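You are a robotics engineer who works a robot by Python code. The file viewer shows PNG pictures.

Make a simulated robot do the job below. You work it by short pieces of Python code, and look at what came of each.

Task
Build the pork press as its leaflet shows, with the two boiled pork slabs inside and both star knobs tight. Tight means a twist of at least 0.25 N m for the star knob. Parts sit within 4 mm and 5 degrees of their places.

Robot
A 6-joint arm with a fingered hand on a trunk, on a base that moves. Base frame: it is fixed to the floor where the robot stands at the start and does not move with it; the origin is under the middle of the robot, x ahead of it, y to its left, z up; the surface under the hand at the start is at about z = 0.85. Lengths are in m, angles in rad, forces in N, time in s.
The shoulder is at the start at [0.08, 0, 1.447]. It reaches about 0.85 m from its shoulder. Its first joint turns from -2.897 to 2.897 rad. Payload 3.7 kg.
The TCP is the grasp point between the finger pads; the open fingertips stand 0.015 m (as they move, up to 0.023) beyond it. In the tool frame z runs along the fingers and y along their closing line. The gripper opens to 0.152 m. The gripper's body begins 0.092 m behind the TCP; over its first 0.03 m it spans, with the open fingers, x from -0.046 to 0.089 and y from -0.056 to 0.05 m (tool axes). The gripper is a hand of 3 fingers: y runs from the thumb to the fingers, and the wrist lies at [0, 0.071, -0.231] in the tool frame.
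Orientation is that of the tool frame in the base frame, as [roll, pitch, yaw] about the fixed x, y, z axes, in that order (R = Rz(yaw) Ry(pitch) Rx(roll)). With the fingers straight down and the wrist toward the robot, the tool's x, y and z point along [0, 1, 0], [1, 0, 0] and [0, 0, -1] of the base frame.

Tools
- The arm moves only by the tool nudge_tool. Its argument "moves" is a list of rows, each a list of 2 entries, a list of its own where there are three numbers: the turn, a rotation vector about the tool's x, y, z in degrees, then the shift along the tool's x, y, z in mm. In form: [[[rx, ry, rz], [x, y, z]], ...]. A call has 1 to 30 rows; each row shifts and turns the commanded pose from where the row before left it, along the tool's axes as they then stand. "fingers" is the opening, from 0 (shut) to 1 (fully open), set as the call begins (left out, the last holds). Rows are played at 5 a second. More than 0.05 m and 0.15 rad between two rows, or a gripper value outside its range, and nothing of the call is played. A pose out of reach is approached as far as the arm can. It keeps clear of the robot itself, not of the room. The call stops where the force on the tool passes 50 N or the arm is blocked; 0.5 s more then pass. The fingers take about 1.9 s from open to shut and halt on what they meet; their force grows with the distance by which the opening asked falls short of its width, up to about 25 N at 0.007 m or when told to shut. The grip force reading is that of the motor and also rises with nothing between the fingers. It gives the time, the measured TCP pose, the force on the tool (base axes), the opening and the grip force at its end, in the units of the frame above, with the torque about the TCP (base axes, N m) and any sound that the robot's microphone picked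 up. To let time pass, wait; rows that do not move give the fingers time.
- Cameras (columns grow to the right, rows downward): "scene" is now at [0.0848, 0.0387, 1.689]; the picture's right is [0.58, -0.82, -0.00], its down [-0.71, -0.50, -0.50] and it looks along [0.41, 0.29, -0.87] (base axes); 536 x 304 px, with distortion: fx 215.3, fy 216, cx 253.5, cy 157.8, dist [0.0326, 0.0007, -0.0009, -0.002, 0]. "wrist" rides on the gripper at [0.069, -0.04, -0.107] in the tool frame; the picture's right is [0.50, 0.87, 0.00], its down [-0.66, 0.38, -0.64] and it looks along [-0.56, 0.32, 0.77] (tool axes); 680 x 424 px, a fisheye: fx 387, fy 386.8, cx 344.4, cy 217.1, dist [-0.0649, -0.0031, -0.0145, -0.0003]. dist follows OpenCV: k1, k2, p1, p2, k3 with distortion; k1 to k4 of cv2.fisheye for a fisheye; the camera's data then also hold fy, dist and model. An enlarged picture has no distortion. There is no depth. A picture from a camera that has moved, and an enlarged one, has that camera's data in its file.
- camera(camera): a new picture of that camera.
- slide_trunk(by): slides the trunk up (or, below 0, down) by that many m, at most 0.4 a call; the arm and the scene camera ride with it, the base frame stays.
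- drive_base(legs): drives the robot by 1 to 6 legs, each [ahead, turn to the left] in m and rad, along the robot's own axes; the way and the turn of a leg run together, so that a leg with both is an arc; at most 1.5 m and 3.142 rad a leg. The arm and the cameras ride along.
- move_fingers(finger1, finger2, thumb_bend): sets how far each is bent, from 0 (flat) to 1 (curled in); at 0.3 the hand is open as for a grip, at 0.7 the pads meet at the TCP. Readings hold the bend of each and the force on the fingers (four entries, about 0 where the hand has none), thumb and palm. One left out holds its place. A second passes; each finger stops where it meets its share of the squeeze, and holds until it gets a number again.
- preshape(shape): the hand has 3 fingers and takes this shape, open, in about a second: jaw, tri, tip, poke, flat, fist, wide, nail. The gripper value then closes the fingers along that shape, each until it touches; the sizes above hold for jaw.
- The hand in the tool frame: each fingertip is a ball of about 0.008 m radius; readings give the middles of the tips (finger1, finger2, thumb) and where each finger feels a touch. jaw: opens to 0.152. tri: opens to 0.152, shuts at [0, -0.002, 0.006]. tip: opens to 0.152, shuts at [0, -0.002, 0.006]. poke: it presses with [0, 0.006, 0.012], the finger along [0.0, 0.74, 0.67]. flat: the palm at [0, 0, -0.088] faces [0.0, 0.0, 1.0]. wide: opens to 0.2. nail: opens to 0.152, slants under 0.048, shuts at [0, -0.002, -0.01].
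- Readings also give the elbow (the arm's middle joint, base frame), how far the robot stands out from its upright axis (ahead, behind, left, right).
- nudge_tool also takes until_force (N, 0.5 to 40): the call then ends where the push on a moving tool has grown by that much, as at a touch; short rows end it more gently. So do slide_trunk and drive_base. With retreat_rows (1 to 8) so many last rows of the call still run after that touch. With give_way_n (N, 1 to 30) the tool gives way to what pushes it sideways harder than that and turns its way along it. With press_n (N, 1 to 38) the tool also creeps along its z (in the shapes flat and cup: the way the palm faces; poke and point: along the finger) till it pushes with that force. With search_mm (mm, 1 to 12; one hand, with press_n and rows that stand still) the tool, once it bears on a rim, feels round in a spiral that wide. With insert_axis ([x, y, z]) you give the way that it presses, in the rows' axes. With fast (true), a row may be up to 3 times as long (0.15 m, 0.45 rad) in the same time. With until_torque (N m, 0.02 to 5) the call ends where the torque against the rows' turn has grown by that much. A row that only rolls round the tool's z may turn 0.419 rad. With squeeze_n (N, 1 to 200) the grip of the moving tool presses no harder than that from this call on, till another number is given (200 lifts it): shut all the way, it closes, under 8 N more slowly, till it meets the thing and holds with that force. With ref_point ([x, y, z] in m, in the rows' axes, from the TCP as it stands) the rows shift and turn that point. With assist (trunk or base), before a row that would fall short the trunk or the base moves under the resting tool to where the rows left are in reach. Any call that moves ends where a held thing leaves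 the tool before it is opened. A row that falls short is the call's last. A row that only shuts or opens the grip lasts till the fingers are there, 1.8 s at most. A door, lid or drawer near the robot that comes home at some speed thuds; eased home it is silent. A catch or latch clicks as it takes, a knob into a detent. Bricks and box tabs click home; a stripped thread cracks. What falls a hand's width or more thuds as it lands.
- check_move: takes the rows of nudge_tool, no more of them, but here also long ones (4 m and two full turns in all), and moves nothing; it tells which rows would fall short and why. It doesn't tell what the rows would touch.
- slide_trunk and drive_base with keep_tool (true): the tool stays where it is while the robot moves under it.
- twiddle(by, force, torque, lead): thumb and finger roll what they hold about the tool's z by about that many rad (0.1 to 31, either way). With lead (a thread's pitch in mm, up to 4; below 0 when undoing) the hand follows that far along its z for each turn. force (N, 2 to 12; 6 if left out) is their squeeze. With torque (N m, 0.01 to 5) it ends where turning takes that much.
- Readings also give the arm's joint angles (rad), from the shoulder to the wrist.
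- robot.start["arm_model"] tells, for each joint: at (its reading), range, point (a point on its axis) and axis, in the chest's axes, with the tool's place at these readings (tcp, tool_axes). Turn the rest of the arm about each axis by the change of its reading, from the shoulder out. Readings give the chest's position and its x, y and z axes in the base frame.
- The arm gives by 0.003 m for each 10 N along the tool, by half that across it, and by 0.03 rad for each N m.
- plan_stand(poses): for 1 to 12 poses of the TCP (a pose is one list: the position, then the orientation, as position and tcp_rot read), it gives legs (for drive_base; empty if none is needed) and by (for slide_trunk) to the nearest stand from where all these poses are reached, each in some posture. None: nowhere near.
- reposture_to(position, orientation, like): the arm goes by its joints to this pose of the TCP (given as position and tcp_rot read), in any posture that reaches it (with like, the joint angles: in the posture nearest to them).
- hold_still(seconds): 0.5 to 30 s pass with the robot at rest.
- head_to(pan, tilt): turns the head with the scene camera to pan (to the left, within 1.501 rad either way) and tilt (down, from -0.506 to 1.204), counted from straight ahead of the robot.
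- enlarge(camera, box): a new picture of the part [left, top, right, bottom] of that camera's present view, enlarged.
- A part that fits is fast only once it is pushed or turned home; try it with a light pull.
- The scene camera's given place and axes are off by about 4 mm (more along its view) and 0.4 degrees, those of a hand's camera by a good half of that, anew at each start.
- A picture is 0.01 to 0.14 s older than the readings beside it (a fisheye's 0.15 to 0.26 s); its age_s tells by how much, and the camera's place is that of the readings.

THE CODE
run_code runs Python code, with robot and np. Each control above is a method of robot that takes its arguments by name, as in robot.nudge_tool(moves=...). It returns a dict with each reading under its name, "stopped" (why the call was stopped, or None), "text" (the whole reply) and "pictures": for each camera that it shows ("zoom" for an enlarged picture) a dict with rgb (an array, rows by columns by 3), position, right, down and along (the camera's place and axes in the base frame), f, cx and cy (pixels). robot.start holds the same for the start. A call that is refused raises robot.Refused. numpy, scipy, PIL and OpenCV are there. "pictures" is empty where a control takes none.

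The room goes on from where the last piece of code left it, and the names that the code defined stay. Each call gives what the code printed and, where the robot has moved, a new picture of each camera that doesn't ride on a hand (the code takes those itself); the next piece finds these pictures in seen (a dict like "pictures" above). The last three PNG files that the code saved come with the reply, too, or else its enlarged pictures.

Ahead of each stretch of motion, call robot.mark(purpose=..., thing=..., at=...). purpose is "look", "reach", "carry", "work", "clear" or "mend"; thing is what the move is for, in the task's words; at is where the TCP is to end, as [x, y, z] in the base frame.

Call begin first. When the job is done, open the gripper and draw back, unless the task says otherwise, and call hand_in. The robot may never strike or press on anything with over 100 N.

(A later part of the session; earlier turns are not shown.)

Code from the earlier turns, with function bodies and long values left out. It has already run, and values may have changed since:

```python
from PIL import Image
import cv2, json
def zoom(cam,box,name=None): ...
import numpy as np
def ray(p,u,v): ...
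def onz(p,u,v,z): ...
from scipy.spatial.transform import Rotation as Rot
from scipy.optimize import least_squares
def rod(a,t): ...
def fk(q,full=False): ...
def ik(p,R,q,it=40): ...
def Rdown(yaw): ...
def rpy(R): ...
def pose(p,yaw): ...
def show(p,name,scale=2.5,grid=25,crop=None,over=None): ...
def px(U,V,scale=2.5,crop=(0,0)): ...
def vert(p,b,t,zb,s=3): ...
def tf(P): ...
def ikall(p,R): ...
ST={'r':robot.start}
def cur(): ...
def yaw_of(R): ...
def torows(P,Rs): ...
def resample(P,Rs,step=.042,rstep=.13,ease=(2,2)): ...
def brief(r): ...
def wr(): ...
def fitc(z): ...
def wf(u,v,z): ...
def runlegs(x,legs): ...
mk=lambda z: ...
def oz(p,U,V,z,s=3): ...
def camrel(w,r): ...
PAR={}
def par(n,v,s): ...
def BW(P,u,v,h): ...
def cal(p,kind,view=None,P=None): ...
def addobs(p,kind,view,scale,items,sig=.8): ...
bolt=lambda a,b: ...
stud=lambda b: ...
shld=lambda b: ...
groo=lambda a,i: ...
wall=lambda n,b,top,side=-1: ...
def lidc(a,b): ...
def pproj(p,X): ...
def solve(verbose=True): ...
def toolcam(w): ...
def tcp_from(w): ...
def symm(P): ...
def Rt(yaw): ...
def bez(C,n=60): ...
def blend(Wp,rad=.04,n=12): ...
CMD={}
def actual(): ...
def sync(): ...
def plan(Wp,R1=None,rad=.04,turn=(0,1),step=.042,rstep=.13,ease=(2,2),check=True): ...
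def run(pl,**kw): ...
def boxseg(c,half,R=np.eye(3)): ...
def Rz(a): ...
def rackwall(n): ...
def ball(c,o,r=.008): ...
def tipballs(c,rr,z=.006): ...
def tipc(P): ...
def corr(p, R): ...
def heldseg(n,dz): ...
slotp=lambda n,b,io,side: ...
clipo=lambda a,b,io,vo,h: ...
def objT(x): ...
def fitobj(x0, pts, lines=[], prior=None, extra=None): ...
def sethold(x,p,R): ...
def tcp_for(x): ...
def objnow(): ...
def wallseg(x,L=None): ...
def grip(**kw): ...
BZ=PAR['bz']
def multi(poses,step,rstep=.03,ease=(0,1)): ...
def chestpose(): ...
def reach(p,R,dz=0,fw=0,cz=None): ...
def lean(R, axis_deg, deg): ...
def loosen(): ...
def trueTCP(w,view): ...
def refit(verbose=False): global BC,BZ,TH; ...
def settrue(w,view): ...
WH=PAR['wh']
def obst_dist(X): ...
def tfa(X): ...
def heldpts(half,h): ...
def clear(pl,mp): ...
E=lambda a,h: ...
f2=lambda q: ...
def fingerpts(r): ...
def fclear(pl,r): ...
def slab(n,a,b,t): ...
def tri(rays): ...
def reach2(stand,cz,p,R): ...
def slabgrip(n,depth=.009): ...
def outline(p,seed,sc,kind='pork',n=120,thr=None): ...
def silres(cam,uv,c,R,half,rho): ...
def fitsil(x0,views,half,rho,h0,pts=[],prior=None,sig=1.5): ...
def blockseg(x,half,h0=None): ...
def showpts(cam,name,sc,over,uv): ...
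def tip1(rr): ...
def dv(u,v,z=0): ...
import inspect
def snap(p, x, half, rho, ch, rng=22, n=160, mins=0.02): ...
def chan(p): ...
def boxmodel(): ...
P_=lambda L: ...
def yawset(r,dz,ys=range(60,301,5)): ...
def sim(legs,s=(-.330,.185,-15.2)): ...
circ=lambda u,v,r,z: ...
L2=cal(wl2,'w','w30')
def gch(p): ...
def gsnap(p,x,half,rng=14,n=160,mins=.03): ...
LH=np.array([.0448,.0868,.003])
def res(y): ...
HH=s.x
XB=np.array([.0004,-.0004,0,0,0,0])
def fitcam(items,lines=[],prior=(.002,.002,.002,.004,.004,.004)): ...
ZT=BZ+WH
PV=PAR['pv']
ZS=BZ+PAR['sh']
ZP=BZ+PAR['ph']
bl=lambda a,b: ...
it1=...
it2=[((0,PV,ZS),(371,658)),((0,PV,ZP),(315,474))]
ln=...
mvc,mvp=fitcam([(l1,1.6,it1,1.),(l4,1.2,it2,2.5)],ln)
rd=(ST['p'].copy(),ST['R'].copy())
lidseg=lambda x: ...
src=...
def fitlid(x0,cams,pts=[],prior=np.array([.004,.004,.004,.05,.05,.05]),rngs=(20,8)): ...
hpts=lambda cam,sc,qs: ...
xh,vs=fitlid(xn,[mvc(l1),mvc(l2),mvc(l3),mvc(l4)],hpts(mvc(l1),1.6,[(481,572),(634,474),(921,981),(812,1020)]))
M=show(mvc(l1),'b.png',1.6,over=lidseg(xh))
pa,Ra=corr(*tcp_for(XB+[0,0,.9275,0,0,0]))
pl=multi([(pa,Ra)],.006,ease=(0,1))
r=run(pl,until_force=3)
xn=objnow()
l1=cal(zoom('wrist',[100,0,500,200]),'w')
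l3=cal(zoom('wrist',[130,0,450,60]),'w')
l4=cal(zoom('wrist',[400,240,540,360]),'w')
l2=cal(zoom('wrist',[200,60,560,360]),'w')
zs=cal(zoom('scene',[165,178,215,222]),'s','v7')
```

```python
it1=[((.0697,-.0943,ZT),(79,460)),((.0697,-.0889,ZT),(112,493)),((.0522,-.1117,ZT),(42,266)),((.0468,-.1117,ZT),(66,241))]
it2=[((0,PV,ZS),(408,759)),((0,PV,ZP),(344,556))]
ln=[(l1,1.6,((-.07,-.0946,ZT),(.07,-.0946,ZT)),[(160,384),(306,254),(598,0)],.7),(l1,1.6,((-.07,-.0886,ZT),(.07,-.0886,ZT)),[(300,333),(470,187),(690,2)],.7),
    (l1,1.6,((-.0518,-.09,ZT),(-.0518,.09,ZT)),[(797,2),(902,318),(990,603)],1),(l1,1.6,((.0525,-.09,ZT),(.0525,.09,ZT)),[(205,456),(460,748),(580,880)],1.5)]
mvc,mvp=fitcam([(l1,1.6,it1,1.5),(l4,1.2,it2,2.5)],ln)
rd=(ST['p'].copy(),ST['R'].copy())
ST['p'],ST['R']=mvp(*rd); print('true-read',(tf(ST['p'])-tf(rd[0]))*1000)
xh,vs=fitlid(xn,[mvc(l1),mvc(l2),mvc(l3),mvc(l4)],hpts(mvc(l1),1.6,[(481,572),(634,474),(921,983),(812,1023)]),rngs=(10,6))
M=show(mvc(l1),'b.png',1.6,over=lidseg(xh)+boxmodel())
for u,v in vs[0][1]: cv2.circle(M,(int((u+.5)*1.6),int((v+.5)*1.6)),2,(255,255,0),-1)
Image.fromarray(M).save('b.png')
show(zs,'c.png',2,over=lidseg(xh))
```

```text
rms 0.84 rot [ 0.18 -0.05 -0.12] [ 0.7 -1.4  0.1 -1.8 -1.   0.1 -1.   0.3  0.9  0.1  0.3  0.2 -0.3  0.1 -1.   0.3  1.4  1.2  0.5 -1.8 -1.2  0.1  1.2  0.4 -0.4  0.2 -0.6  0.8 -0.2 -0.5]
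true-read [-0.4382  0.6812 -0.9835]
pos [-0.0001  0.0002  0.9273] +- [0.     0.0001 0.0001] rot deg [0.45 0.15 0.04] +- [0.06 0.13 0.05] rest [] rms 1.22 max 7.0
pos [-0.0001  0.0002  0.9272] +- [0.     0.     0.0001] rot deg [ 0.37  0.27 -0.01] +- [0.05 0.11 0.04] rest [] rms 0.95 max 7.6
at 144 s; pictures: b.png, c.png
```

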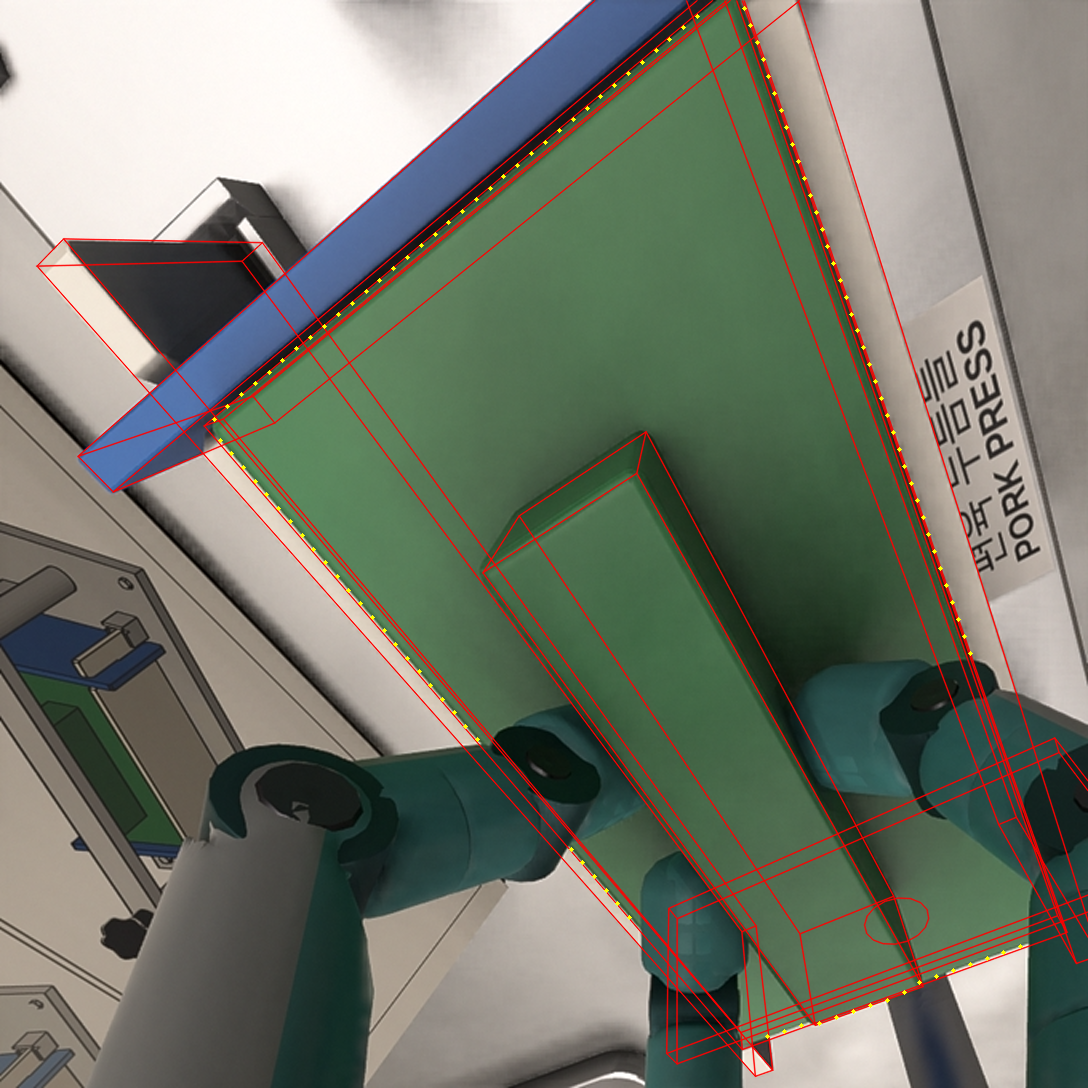

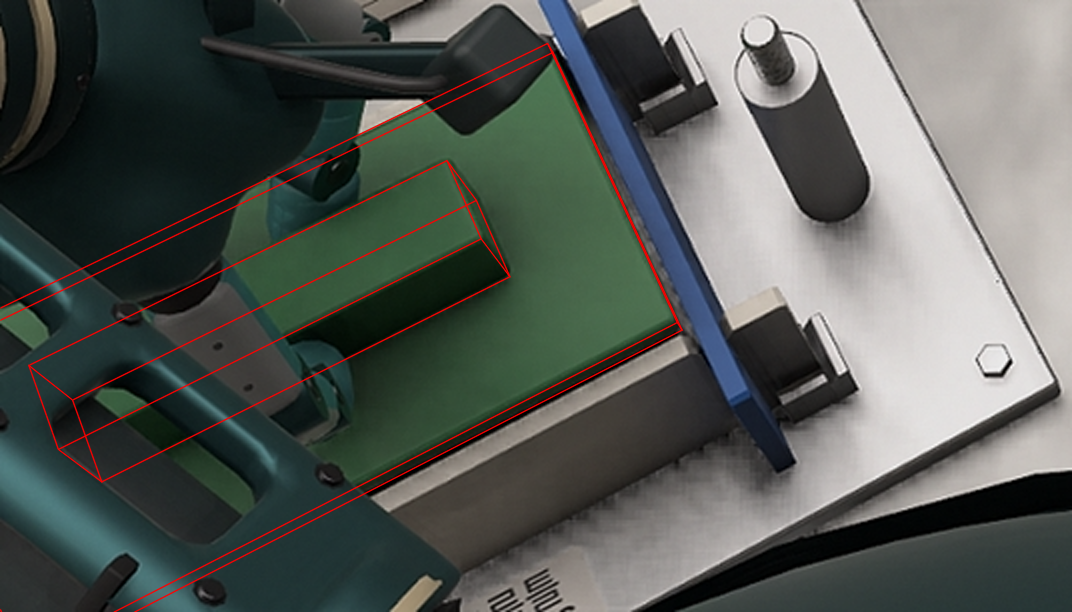

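```python
sethold(xh,ST['p'],ST['R'])
pa=CMD['p']+dv(.0004,-.0006,-.002); pb=pa+[0,0,-.021]
pl=multi([(pa,CMD['R']),(pb,CMD['R'])],.0022,ease=(0,0))
r=run(pl,until_force=3.5); print(r['fingertips'])
xn=objnow()
l1=cal(zoom('wrist',[100,0,500,200]),'w')
zs=cal(zoom('scene',[165,178,215,222]),'s','v7')
show(l1,'a.png',1.6); show(zs,'c.png',2,over=lidseg(xn))
```

```text
t 147.0 stop: stopped in row 10: the force on the tool changed by as much as was asked; the commanded pose now lies on the row's line, as far along as the tool got | p [0.5909 0.4025 0.9398] yaw 125.6 zax [-0.0316  0.0063 -0.9995] | F [0.0, 0.0, -1.4] T [-0.01, -0.01, -0.01] gap 0.03 grip 15.7
   q [-0.965, 0.291, 0.0, 1.576, -0.689, -1.763, -1.843] chest [0.1469, 0.2937, 1.4461] ff [17.9, 5.6, 0.0, 0.0, 12.5, 0.1]
    touch: [[0.0198, 0.0111, 0.0067], [-0.0111, 0.0125, 0.0024], [0.0047, -0.0133, 0.0057]] | joints allow a turn about the tool's z of: [0.349, -1.047] | stopped in row 10: the force on the tool changed by as much as was asked; the commanded pose now lies on the row's line, as far along as the tool got
   true uvz [ 0.0125 -0.0015  0.9395] yaw 120.84 | minus cmd mm [0. 0. 0.] deg [0. 0. 0.]
[[0.0242, 0.0139, 0.0059], [-0.0155, 0.0093, 0.0026], [0.0, -0.0159, 0.0048]]
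held at [ 0.0017 -0.0008  0.9126] rot [0.4  0.18 0.06]
at 147 s; pictures: scene, a.png, c.png
```

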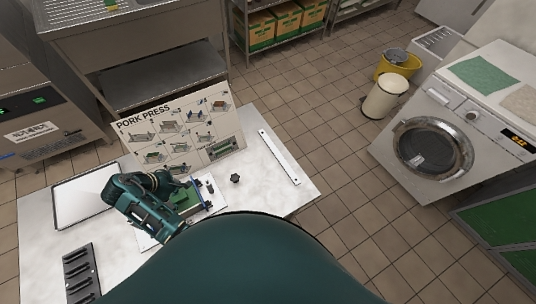

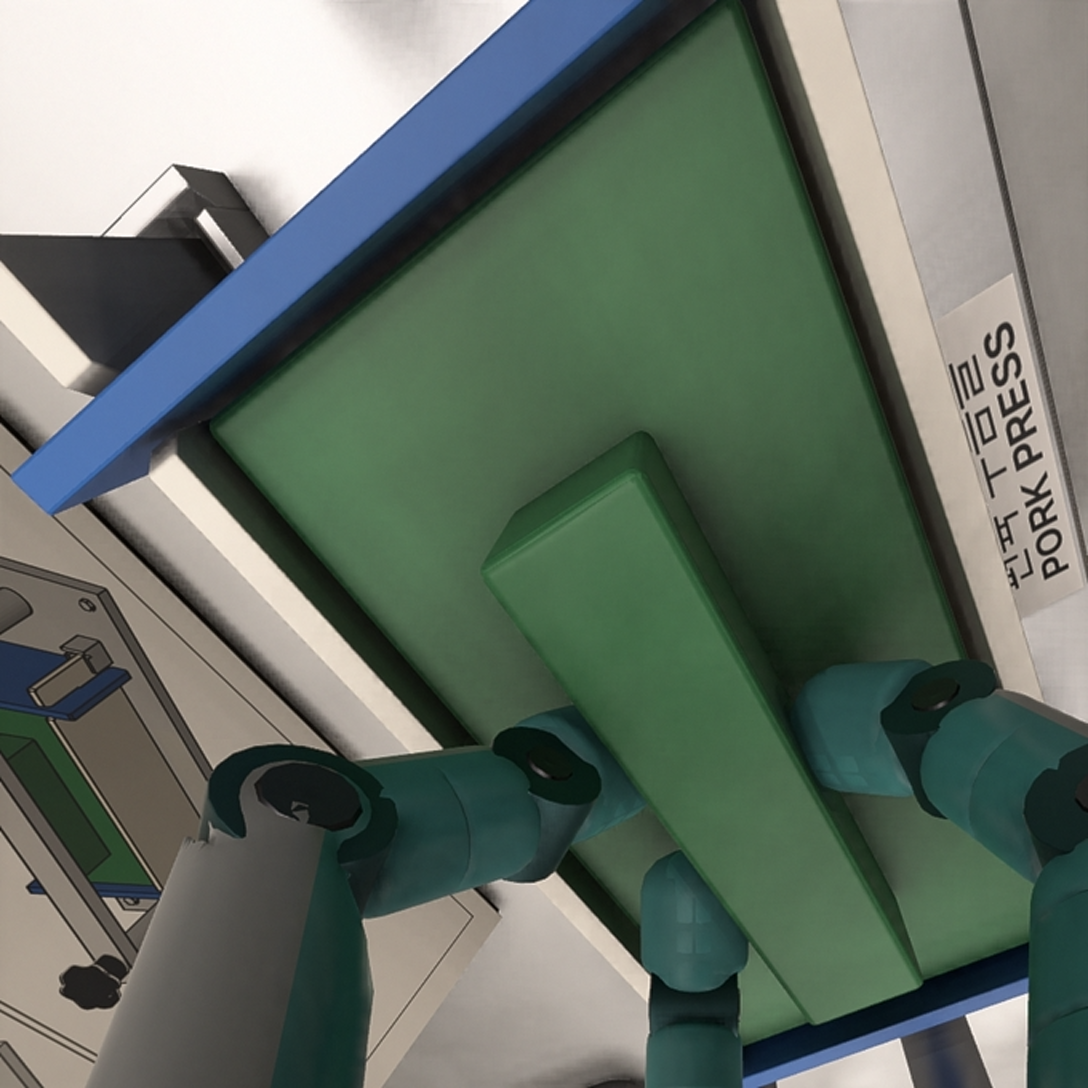

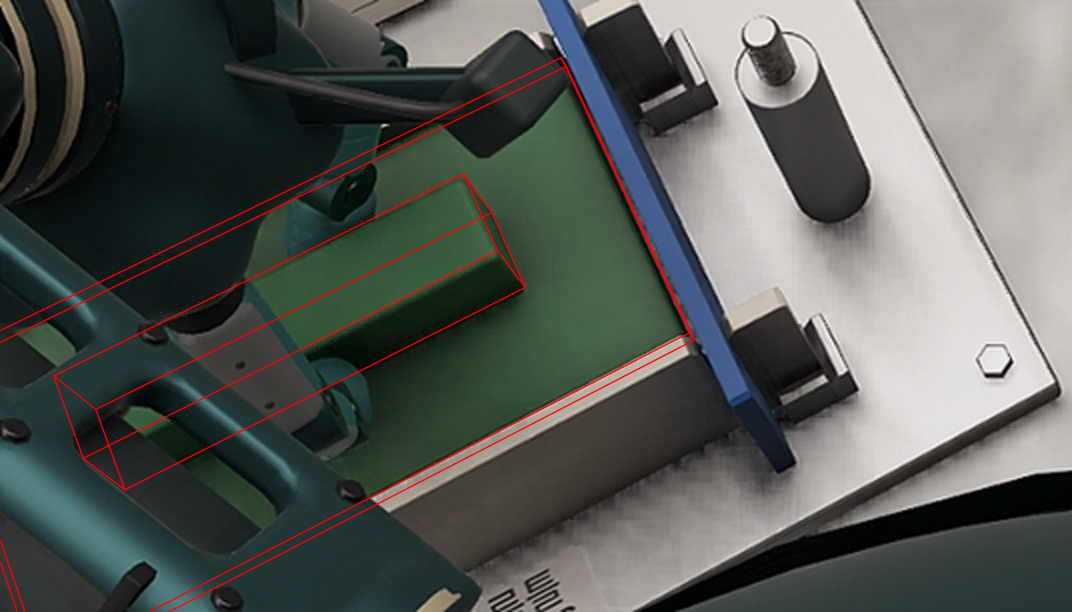

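```python
robot.mark(purpose='clear',thing='lid',at=[float(x) for x in CMD['p']+[0,0,.06]])
r=brief(robot.move_fingers(finger1=0.52,finger2=0.53,thumb_bend=0.53)); print(r['fingertips'],r['bend'])
ST['p'],ST['R'],ST['w']=actual()
l1=cal(zoom('wrist',[100,0,500,200]),'w'); l2=cal(zoom('wrist',[200,60,560,360]),'w')
xseat,vs=fitlid(xn,[l1,l2],rngs=(14,6))
show(l1,'a.png',1.4,over=lidseg(xseat))
pbar=wf(.0103,-.4554,.865)
for z in(.86,.865,.9,.95): print(z,reach(wf(.0103,-.4554,z),Rt(89.5)))
pl=plan([CMD['p']+[0,0,.07],wf(-.01,-.2,1.01),wf(.0103,-.4554,.99),wf(.0103,-.4554,.935)],Rt(89.5),rad=[.05,.08,.06],turn=(.25,.9))
print(fclear(pl,.05))
```

```text
t 148.2 stop: None | p [0.5895 0.4034 0.9373] yaw 125.6 zax [-0.0316  0.0063 -0.9995] | F [-0.1, -0.1, 0.0] T [-0.02, -0.05, -0.02] gap 0.0566 grip 0.0
   q [-0.965, 0.293, 0.0, 1.573, -0.689, -1.761, -1.841] chest [0.1465, 0.2936, 1.4462] ff [0.1, 0.0, 0.1, 0.0, 0.0, 0.1]
    mean force: [-0.27, 0.07, -0.45]
[[0.0369, 0.0206, 0.0055], [-0.0338, 0.0195, 0.0061], [0.0006, -0.04, 0.006]] [0.52, 0.54, 0.53]
pos [0.0025 0.0017 0.9216] +- [0.0001 0.0001 0.0004] rot deg [-6.19 -0.6   0.45] +- [0.28 0.26 0.08] rest [] rms 1.55 max 3.5
pos [0.0024 0.0018 0.9222] +- [0.0001 0.0001 0.0003] rot deg [-6.72 -0.36  0.46] +- [0.23 0.26 0.07] rest [] rms 1.40 max 3.4
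0.86 [ 0.1   0.6   0.    0.74 -0.67 -1.01 -1.91]
0.865 [ 0.1   0.59  0.    0.77 -0.66 -1.03 -1.93]
0.9 [ 0.1   0.55  0.    0.99 -0.61 -1.17 -2.04]
0.95 [ 0.1   0.54  0.    1.2  -0.57 -1.33 -2.16]
15 rows: every row is in reach
[0.071 0.074 0.078 0.06  0.032 0.031 0.031 0.032 0.063 0.103 0.145 0.186 0.229 0.259 0.266 0.265]
at 148 s; pictures: scene, a.png
```

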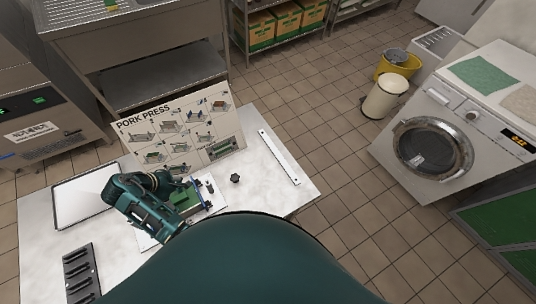

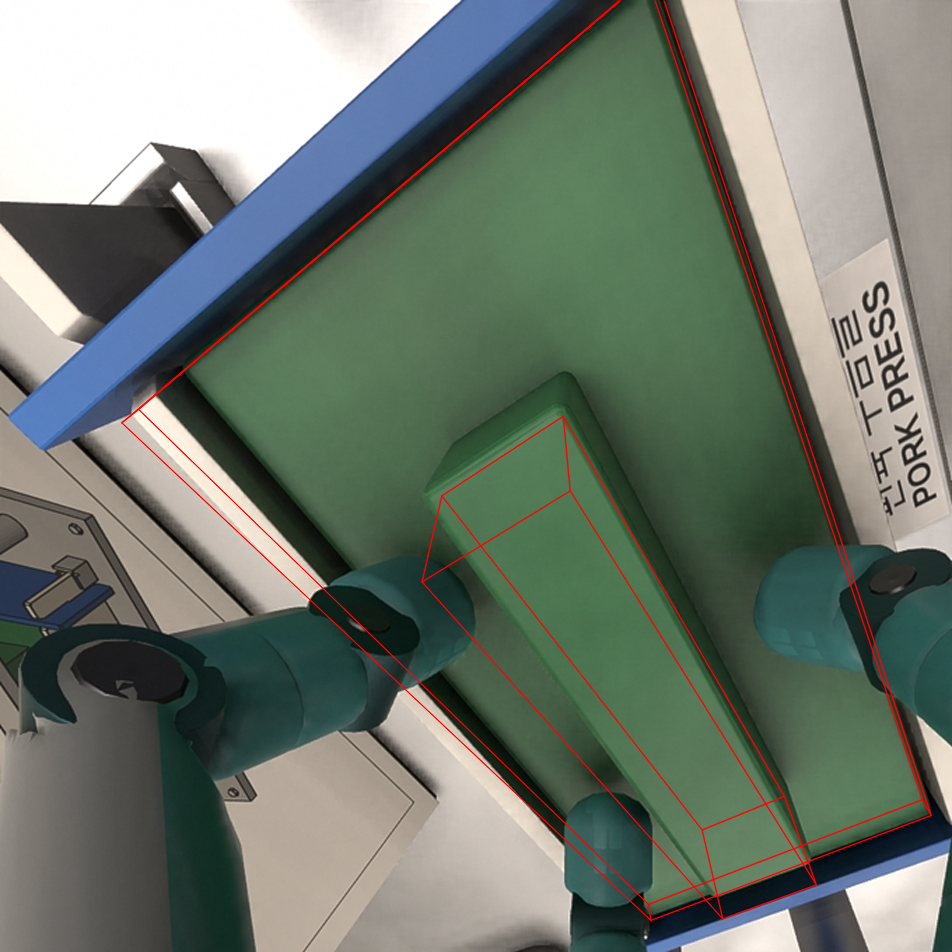

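```python
pts=hpts(l1,1.4,[(425,494),(564,408),(808,858),(712,895)])+[(l1,1.4,[((.044,-.086,.006),(187,372)),((-.044,.086,.006),(927,806))],.8)]
xseat=fitobj(xn,pts,lines=[(l1,1.4,[(((-.0448,-.08,.004),(-.0448,.08,.004)),(668,8)),(((-.0448,-.08,.004),(-.0448,.08,.004)),(848,560)),(((-.04,-.0868,.004),(.04,-.0868,.004)),(612,8)),(((.0445,-.08,.006),(.0445,.08,.006)),(355,563))],.8)],prior=np.array([.004,.004,.004,.05,.05,.05]))
show(l1,'a.png',1.4,over=lidseg(xseat)+boxmodel())
zs=cal(zoom('scene',[165,178,215,222]),'s','v7'); show(zs,'c.png',2,over=lidseg(xseat))
print(tf(ST['p']))
```

```text
pos [ 0.0006 -0.0001  0.912 ] +- [0.0001 0.0001 0.0002] rot deg [-0.3   0.45 -0.32] +- [0.15 0.24 0.09] rest [] rms 2.08 max 6.3
[ 0.0123 -0.0002  0.9393]
at 148 s; pictures: a.png, c.png
```

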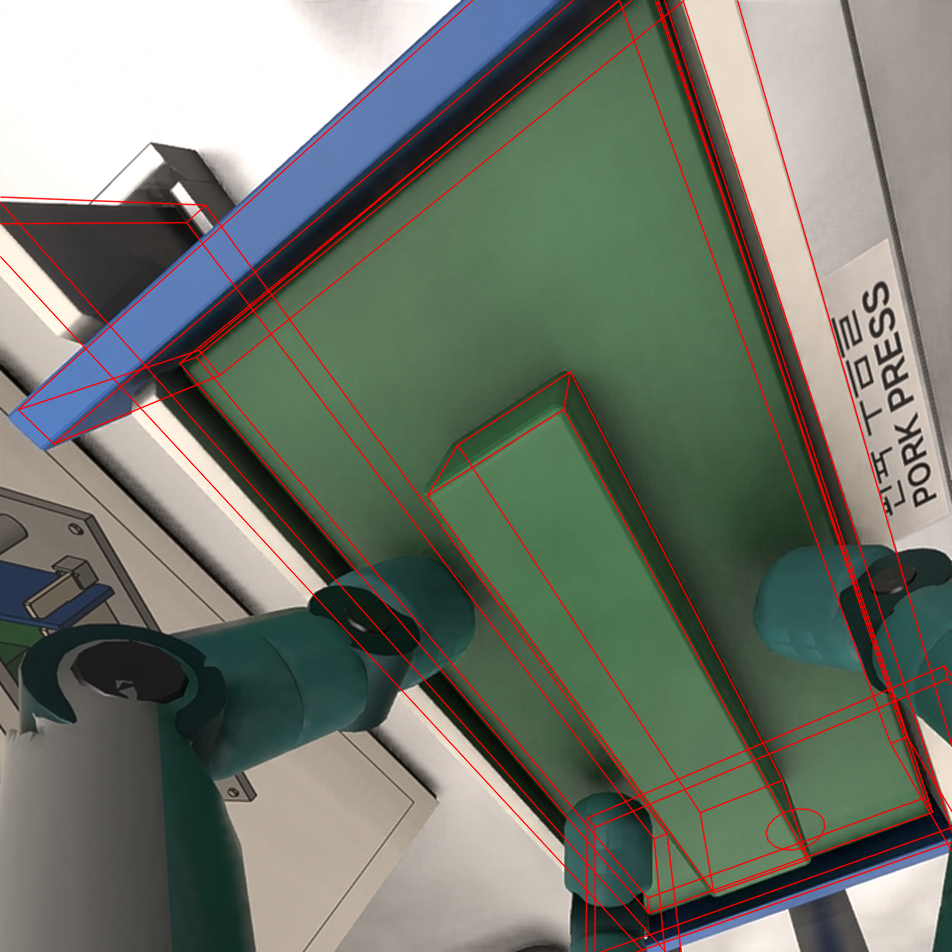

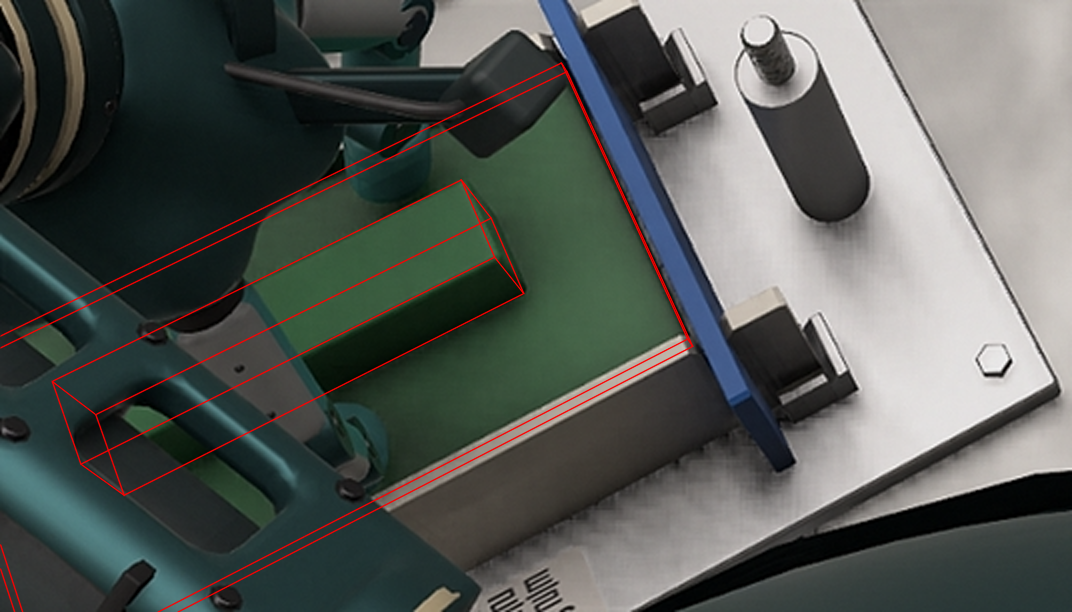

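```python
robot.mark(purpose='reach',thing='bar',at=[float(x) for x in pbar])
r=run(pl,fingers=0.45)
b1=cal(zoom('wrist',[100,0,500,200]),'w'); b2=cal(zoom('wrist',[200,60,560,360]),'w')
BHf=np.array([.014,.1572,.005])
xb=np.array([.0103,-.4627,.851,0,0,np.radians(-90.46)])
def barseg(x):
    c,R=objT(np.array(x,float)); s=boxseg(c+R@[0,0,BHf[2]],BHf,R)
    for b in(-1,1): s.append(np.array([c+R@[.0062*np.cos(t),b*PV+.0062*np.sin(t),2*BHf[2]] for t in np.linspace(0,2*np.pi,17)]))
    return s
show(cal(ST['w'],'w'),'a.png',1.6,over=barseg(xb)); show(b1,'b.png',1.5,over=barseg(xb)); show(b2,'c.png',1.5,over=barseg(xb))
```

```text
t 151.6 stop: None | p [ 0.6304 -0.0508  0.936 ] yaw 94.3 zax [-0.0076 -0.0052 -1.    ] | F [0.1, 0.7, -0.7] T [-0.02, -0.03, 0.03] gap 0.0678 grip 0.0
   q [0.099, 0.553, 0.0, 1.124, -0.588, -1.288, -2.128] chest [0.1465, 0.2936, 1.4462] ff [0.0, 0.1, 0.0, 0.0, 0.0, 0.0]
    joints allow a turn about the tool's z of: [0.873, -0.698]
   true uvz [ 0.0138 -0.4559  0.9362] yaw 89.54 | minus cmd mm [ 3.5091 -0.4803  1.2309] deg [-0.04  0.38  0.04]
at 152 s; pictures: scene, a.png, b.png, c.png
```

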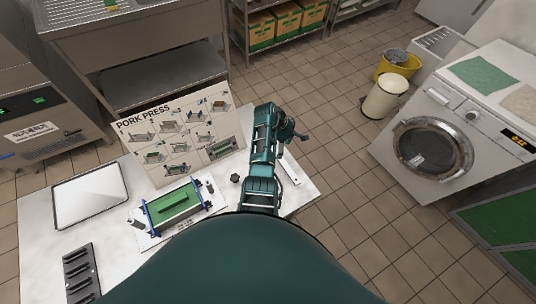

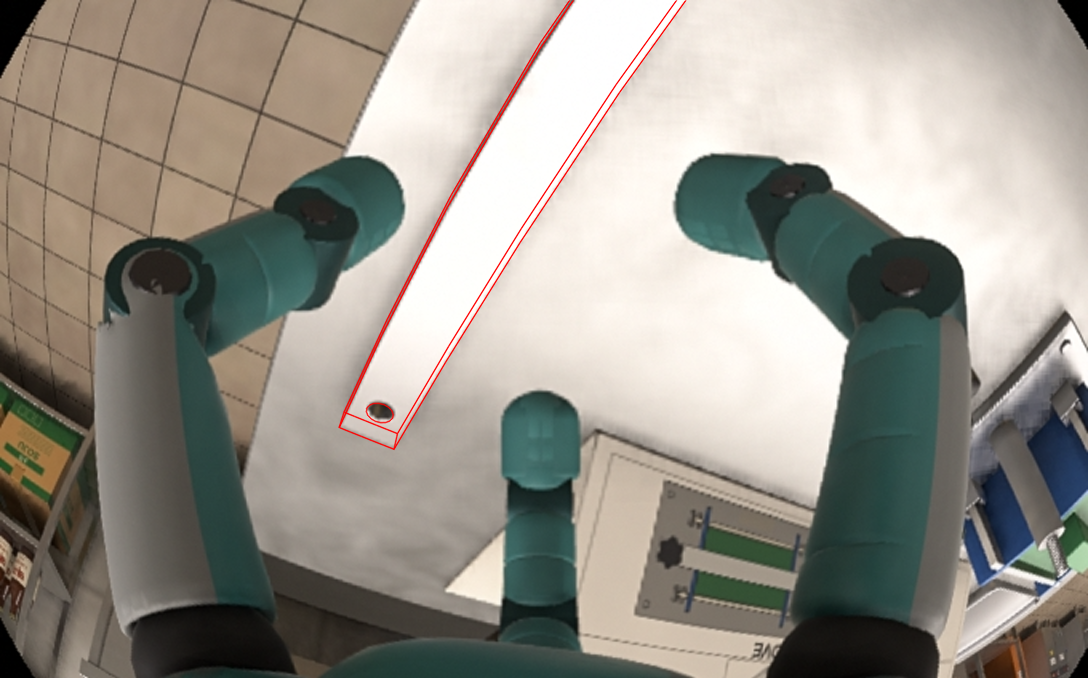

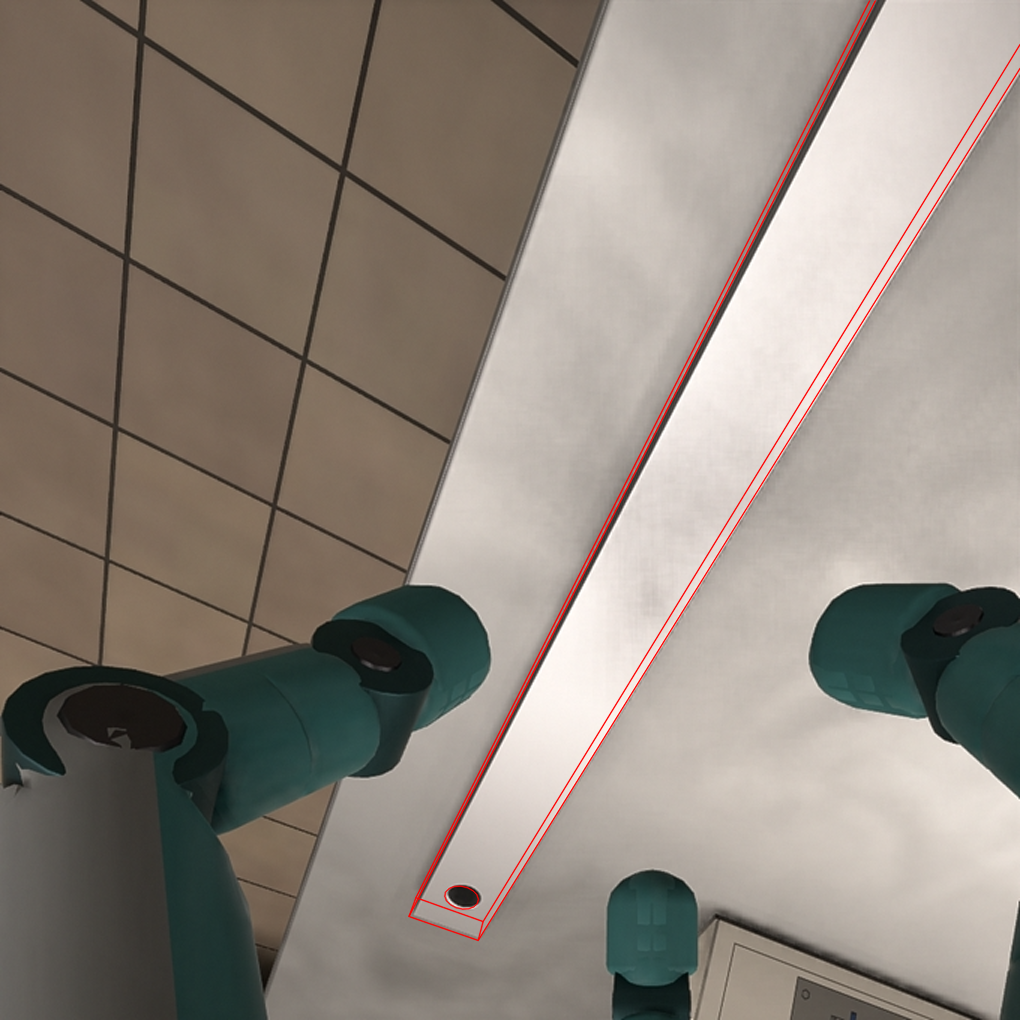

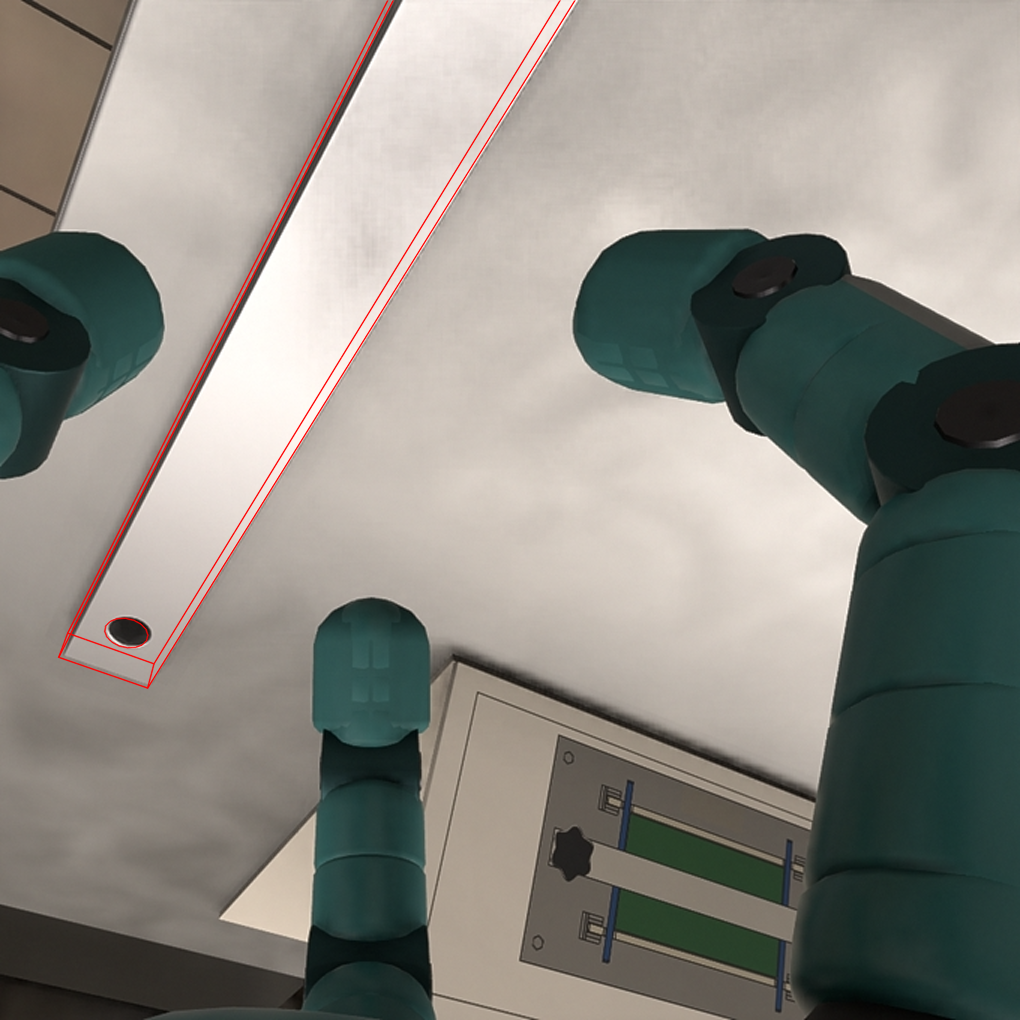

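```python
for qb,qt in [((0,182),(0,139)),((170,0),(128,0))]:
    B_=tf(onz(L2,*px(*qb,1.5),.851)); o,d=ray(L2,*px(*qt,1.5)); o_=tf(o); d_=tf(o+d)-o_; t=(B_[1]-o_[1])/d_[1]; print(B_,o_+t*d_)
show(L2,'a.png',4,crop=(0,0,200,200))
h1=cal(zoom('wrist',[205,235,275,295]),'w'); show(h1,'b.png',1.3)
zn=cal(zoom('scene',[280,165,310,192]),'s','v7'); show(zn,'c.png',2)
```

```text
[-0.0582 -0.4474  0.851 ] [-0.0686 -0.4474  0.8623]
[-0.1082 -0.4473  0.851 ] [-0.1046 -0.4473  0.8622]
at 152 s; pictures: a.png, b.png, c.png
```

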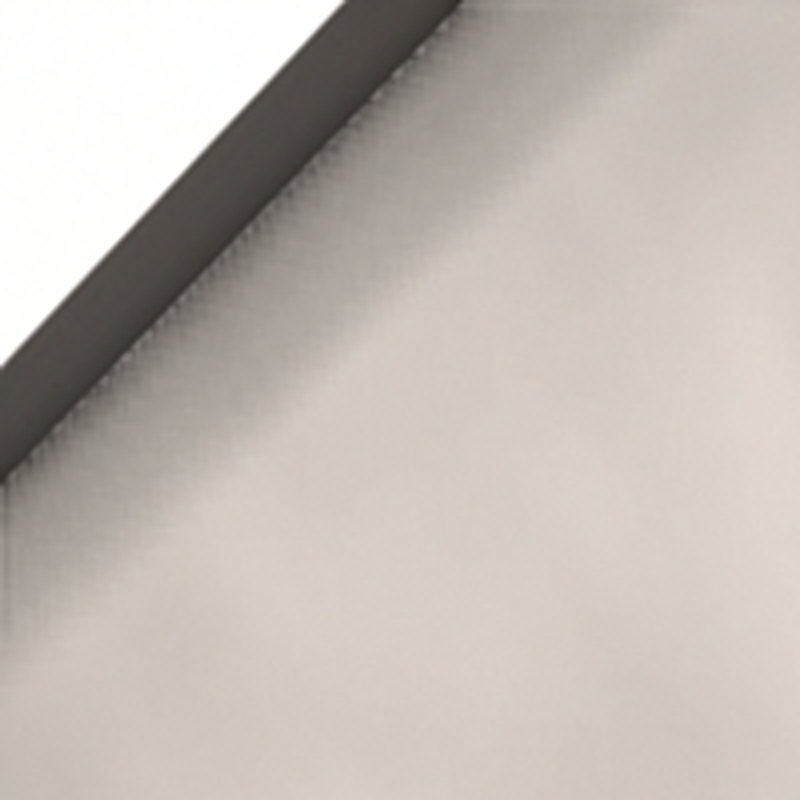

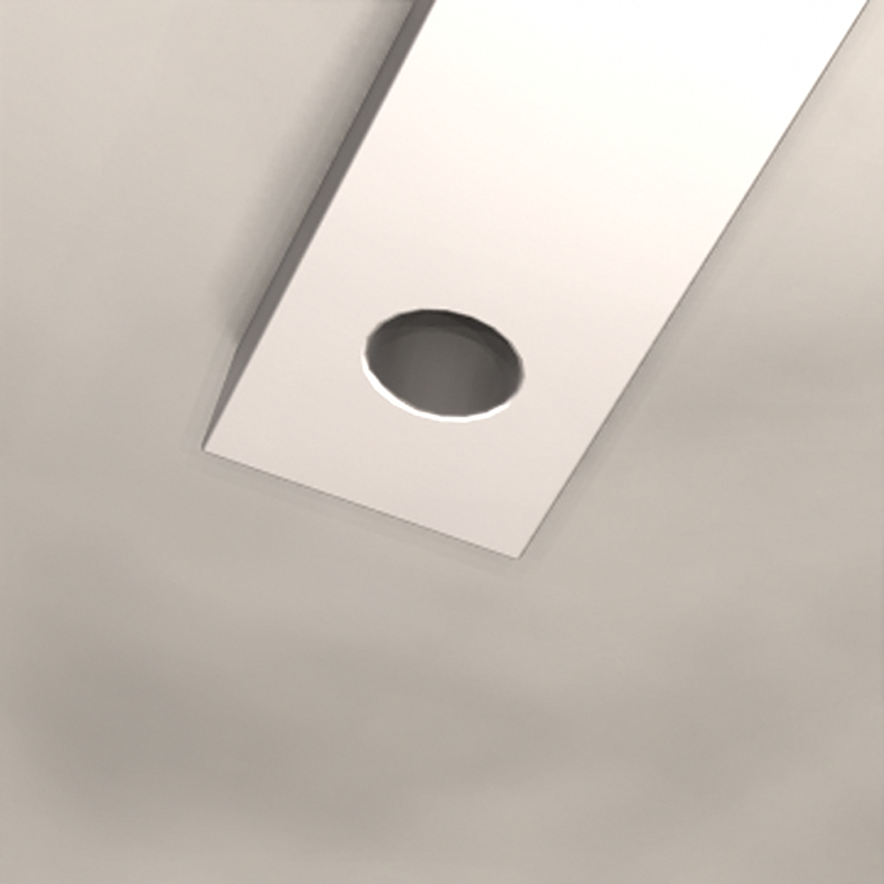

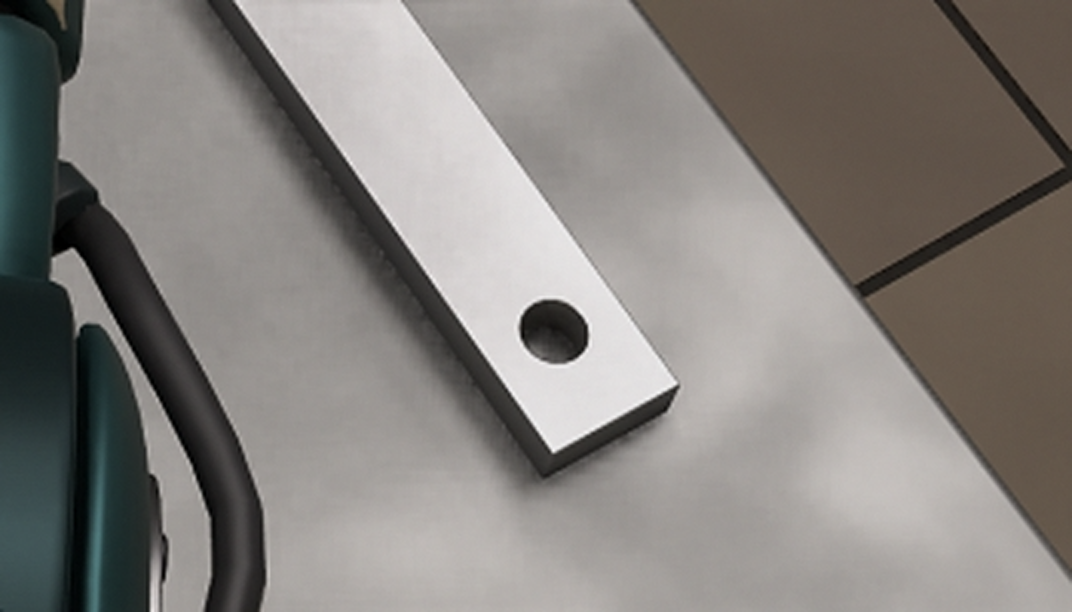

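```python
BHf=np.array([.014,.1572,.006]); HB=.012
b3=cal(zoom('wrist',[330,0,520,40]),'w'); show(b3,'a.png',1.4)
# object y runs along +u (far end = +y), object x along -v
pts=[(h1,1.3,[((0,PV,HB),(443,365)),((.014,.1572,HB),(203,449)),((-.014,.1572,HB),(519,558))],2.)]
ln=[(b1,1.5,[(((.014,-.1,HB),(.014,.1,HB)),(886,0)),(((.014,-.1,HB),(.014,.1,HB)),(625,507))],1.),(b2,1.5,[(((-.014,-.1,HB),(-.014,.1,HB)),(579,0)),(((.014,-.1,HB),(.014,.1,HB)),(402,0))],1.)]
xb=fitobj(xb,pts,ln,prior=np.array([.004,.004,.0015,.002,.002,.02]))
for q in[(553,331),(553,454),(679,385)]: print(tf(onz(zn,*px(*q,2),.863)))
show(h1,'b.png',1.3,over=barseg(xb)); show(b3,'a.png',1.4,over=barseg(xb))
print(tf(ST['p'])-xb[:3])
```

```text
pos [ 0.0123 -0.4611  0.8462] +- [0.0016 0.0002 0.0014] rot deg [ -0.03   0.02 -90.55] +- [0.11 0.11 0.07] rest [] rms 1.00 max 3.2
[-0.1273 -0.461   0.863 ]
[-0.147  -0.4471  0.863 ]
[-0.1473 -0.4746  0.863 ]
[0.0015 0.0052 0.09  ]
at 152 s; pictures: b.png, a.png
```

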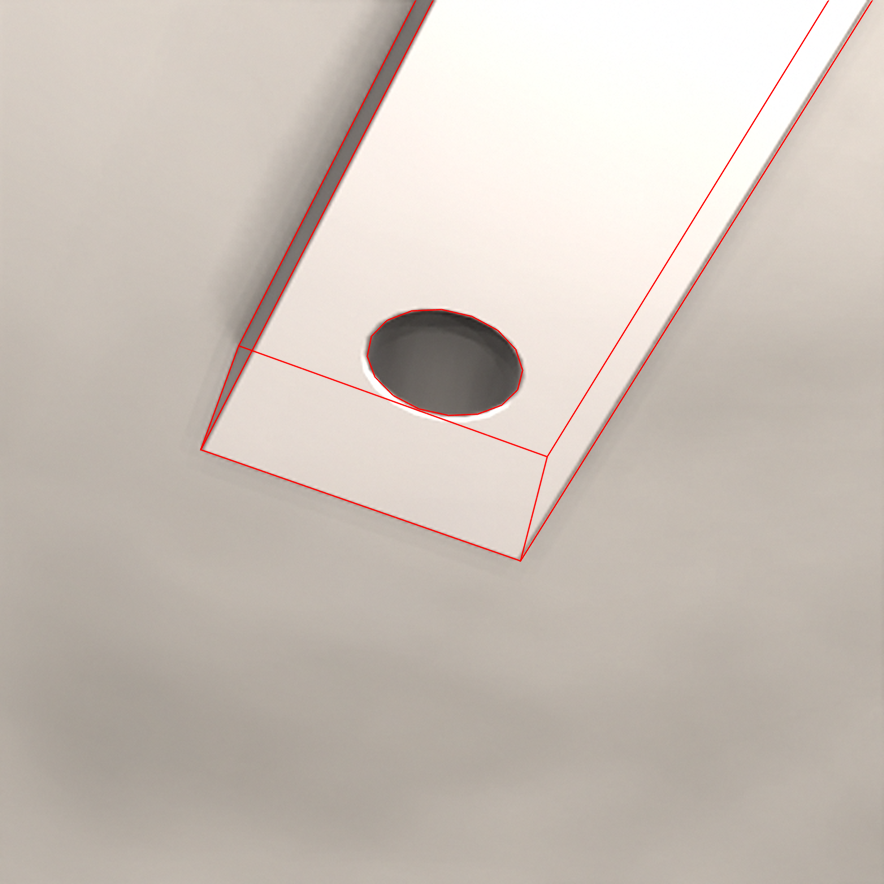

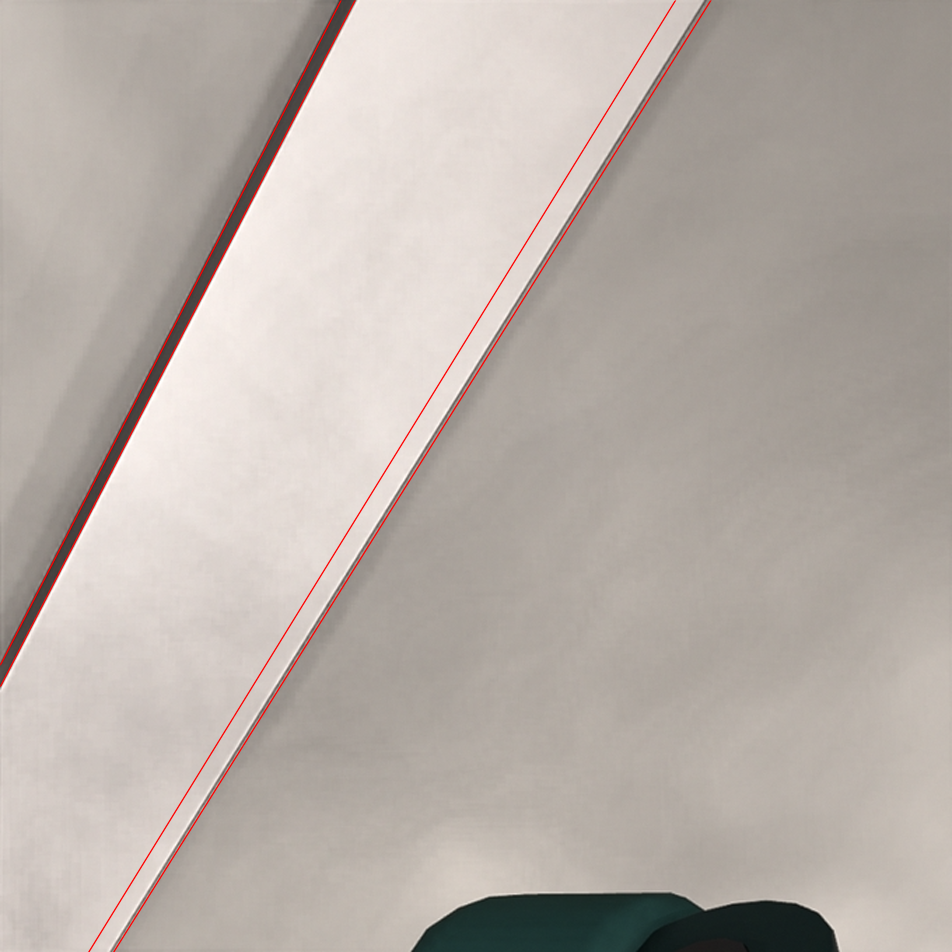

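```python
pa,Ra=corr(wf(.0095,-.4545,.873),Rt(89.45))
pl=plan([pa],Ra,step=.025,ease=(1,2)); r=run(pl)
pl=multi([(CMD['p']+[0,0,-.014],CMD['R'])],.0012,ease=(0,0))
r=run(pl,until_force=2.5); print(r['fingertips'])
b1=cal(zoom('wrist',[100,0,500,200]),'w'); b2=cal(zoom('wrist',[200,60,560,360]),'w')
xb0=np.array([.0095,-.4613,.851,0,0,np.radians(-90.55)]); BHf[0]=.0136
show(cal(ST['w'],'w'),'a.png',1.6,over=barseg(xb0)); show(b2,'c.png',1.5,over=barseg(xb0))
```

```text
5 rows: every row is in reach
t 153.1 stop: None | p [ 0.6236 -0.0503  0.8734] yaw 94.4 zax [ 0.0049  0.002  -1.    ] | F [0.0, 0.1, -0.1] T [-0.01, -0.01, 0.02] gap 0.0678 grip 0.0
   q [0.106, 0.564, 0.0, 0.862, -0.639, -1.07, -1.976] chest [0.1464, 0.2933, 1.4462] ff [0.0, 0.0, 0.0, 0.0, 0.0, 0.0]
    joints allow a turn about the tool's z of: [0.524, -0.698]
   true uvz [ 0.0075 -0.454   0.8732] yaw 89.67 | minus cmd mm [1.5114 0.0649 1.3832] deg [0.1  0.09 0.27]
t 155.2 stop: stopped in row 8: the force on the tool changed by as much as was asked; the commanded pose now lies on the row's line, as far along as the tool got | p [ 0.6226 -0.0496  0.8664] yaw 94.5 zax [ 0.0029  0.0018 -1.    ] | F [0.1, 0.4, 0.6] T [0.01, 0.03, 0.0] gap 0.0682 grip 0.1
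   q [0.105, 0.571, 0.0, 0.826, -0.649, -1.045, -1.953] chest [0.1464, 0.2934, 1.4462] ff [0.5, 0.0, 0.0, 0.0, 0.1, 0.0]
    touch: [[0.0372, 0.0189, 0.016], -, -] | joints allow a turn about the tool's z of: [0.349, -0.698] | stopped in row 8: the force on the tool changed by as much as was asked; the commanded pose now lies on the row's line, as far along as the tool got
   true uvz [ 0.0072 -0.4535  0.8661] yaw 89.63 | minus cmd mm [0. 0. 0.] deg [0. 0. 0.]
[[0.0369, 0.0206, 0.0055], [-0.0367, 0.0211, 0.0059], [0.0003, -0.0418, 0.006]]
at 155 s; pictures: scene, a.png, c.png
```

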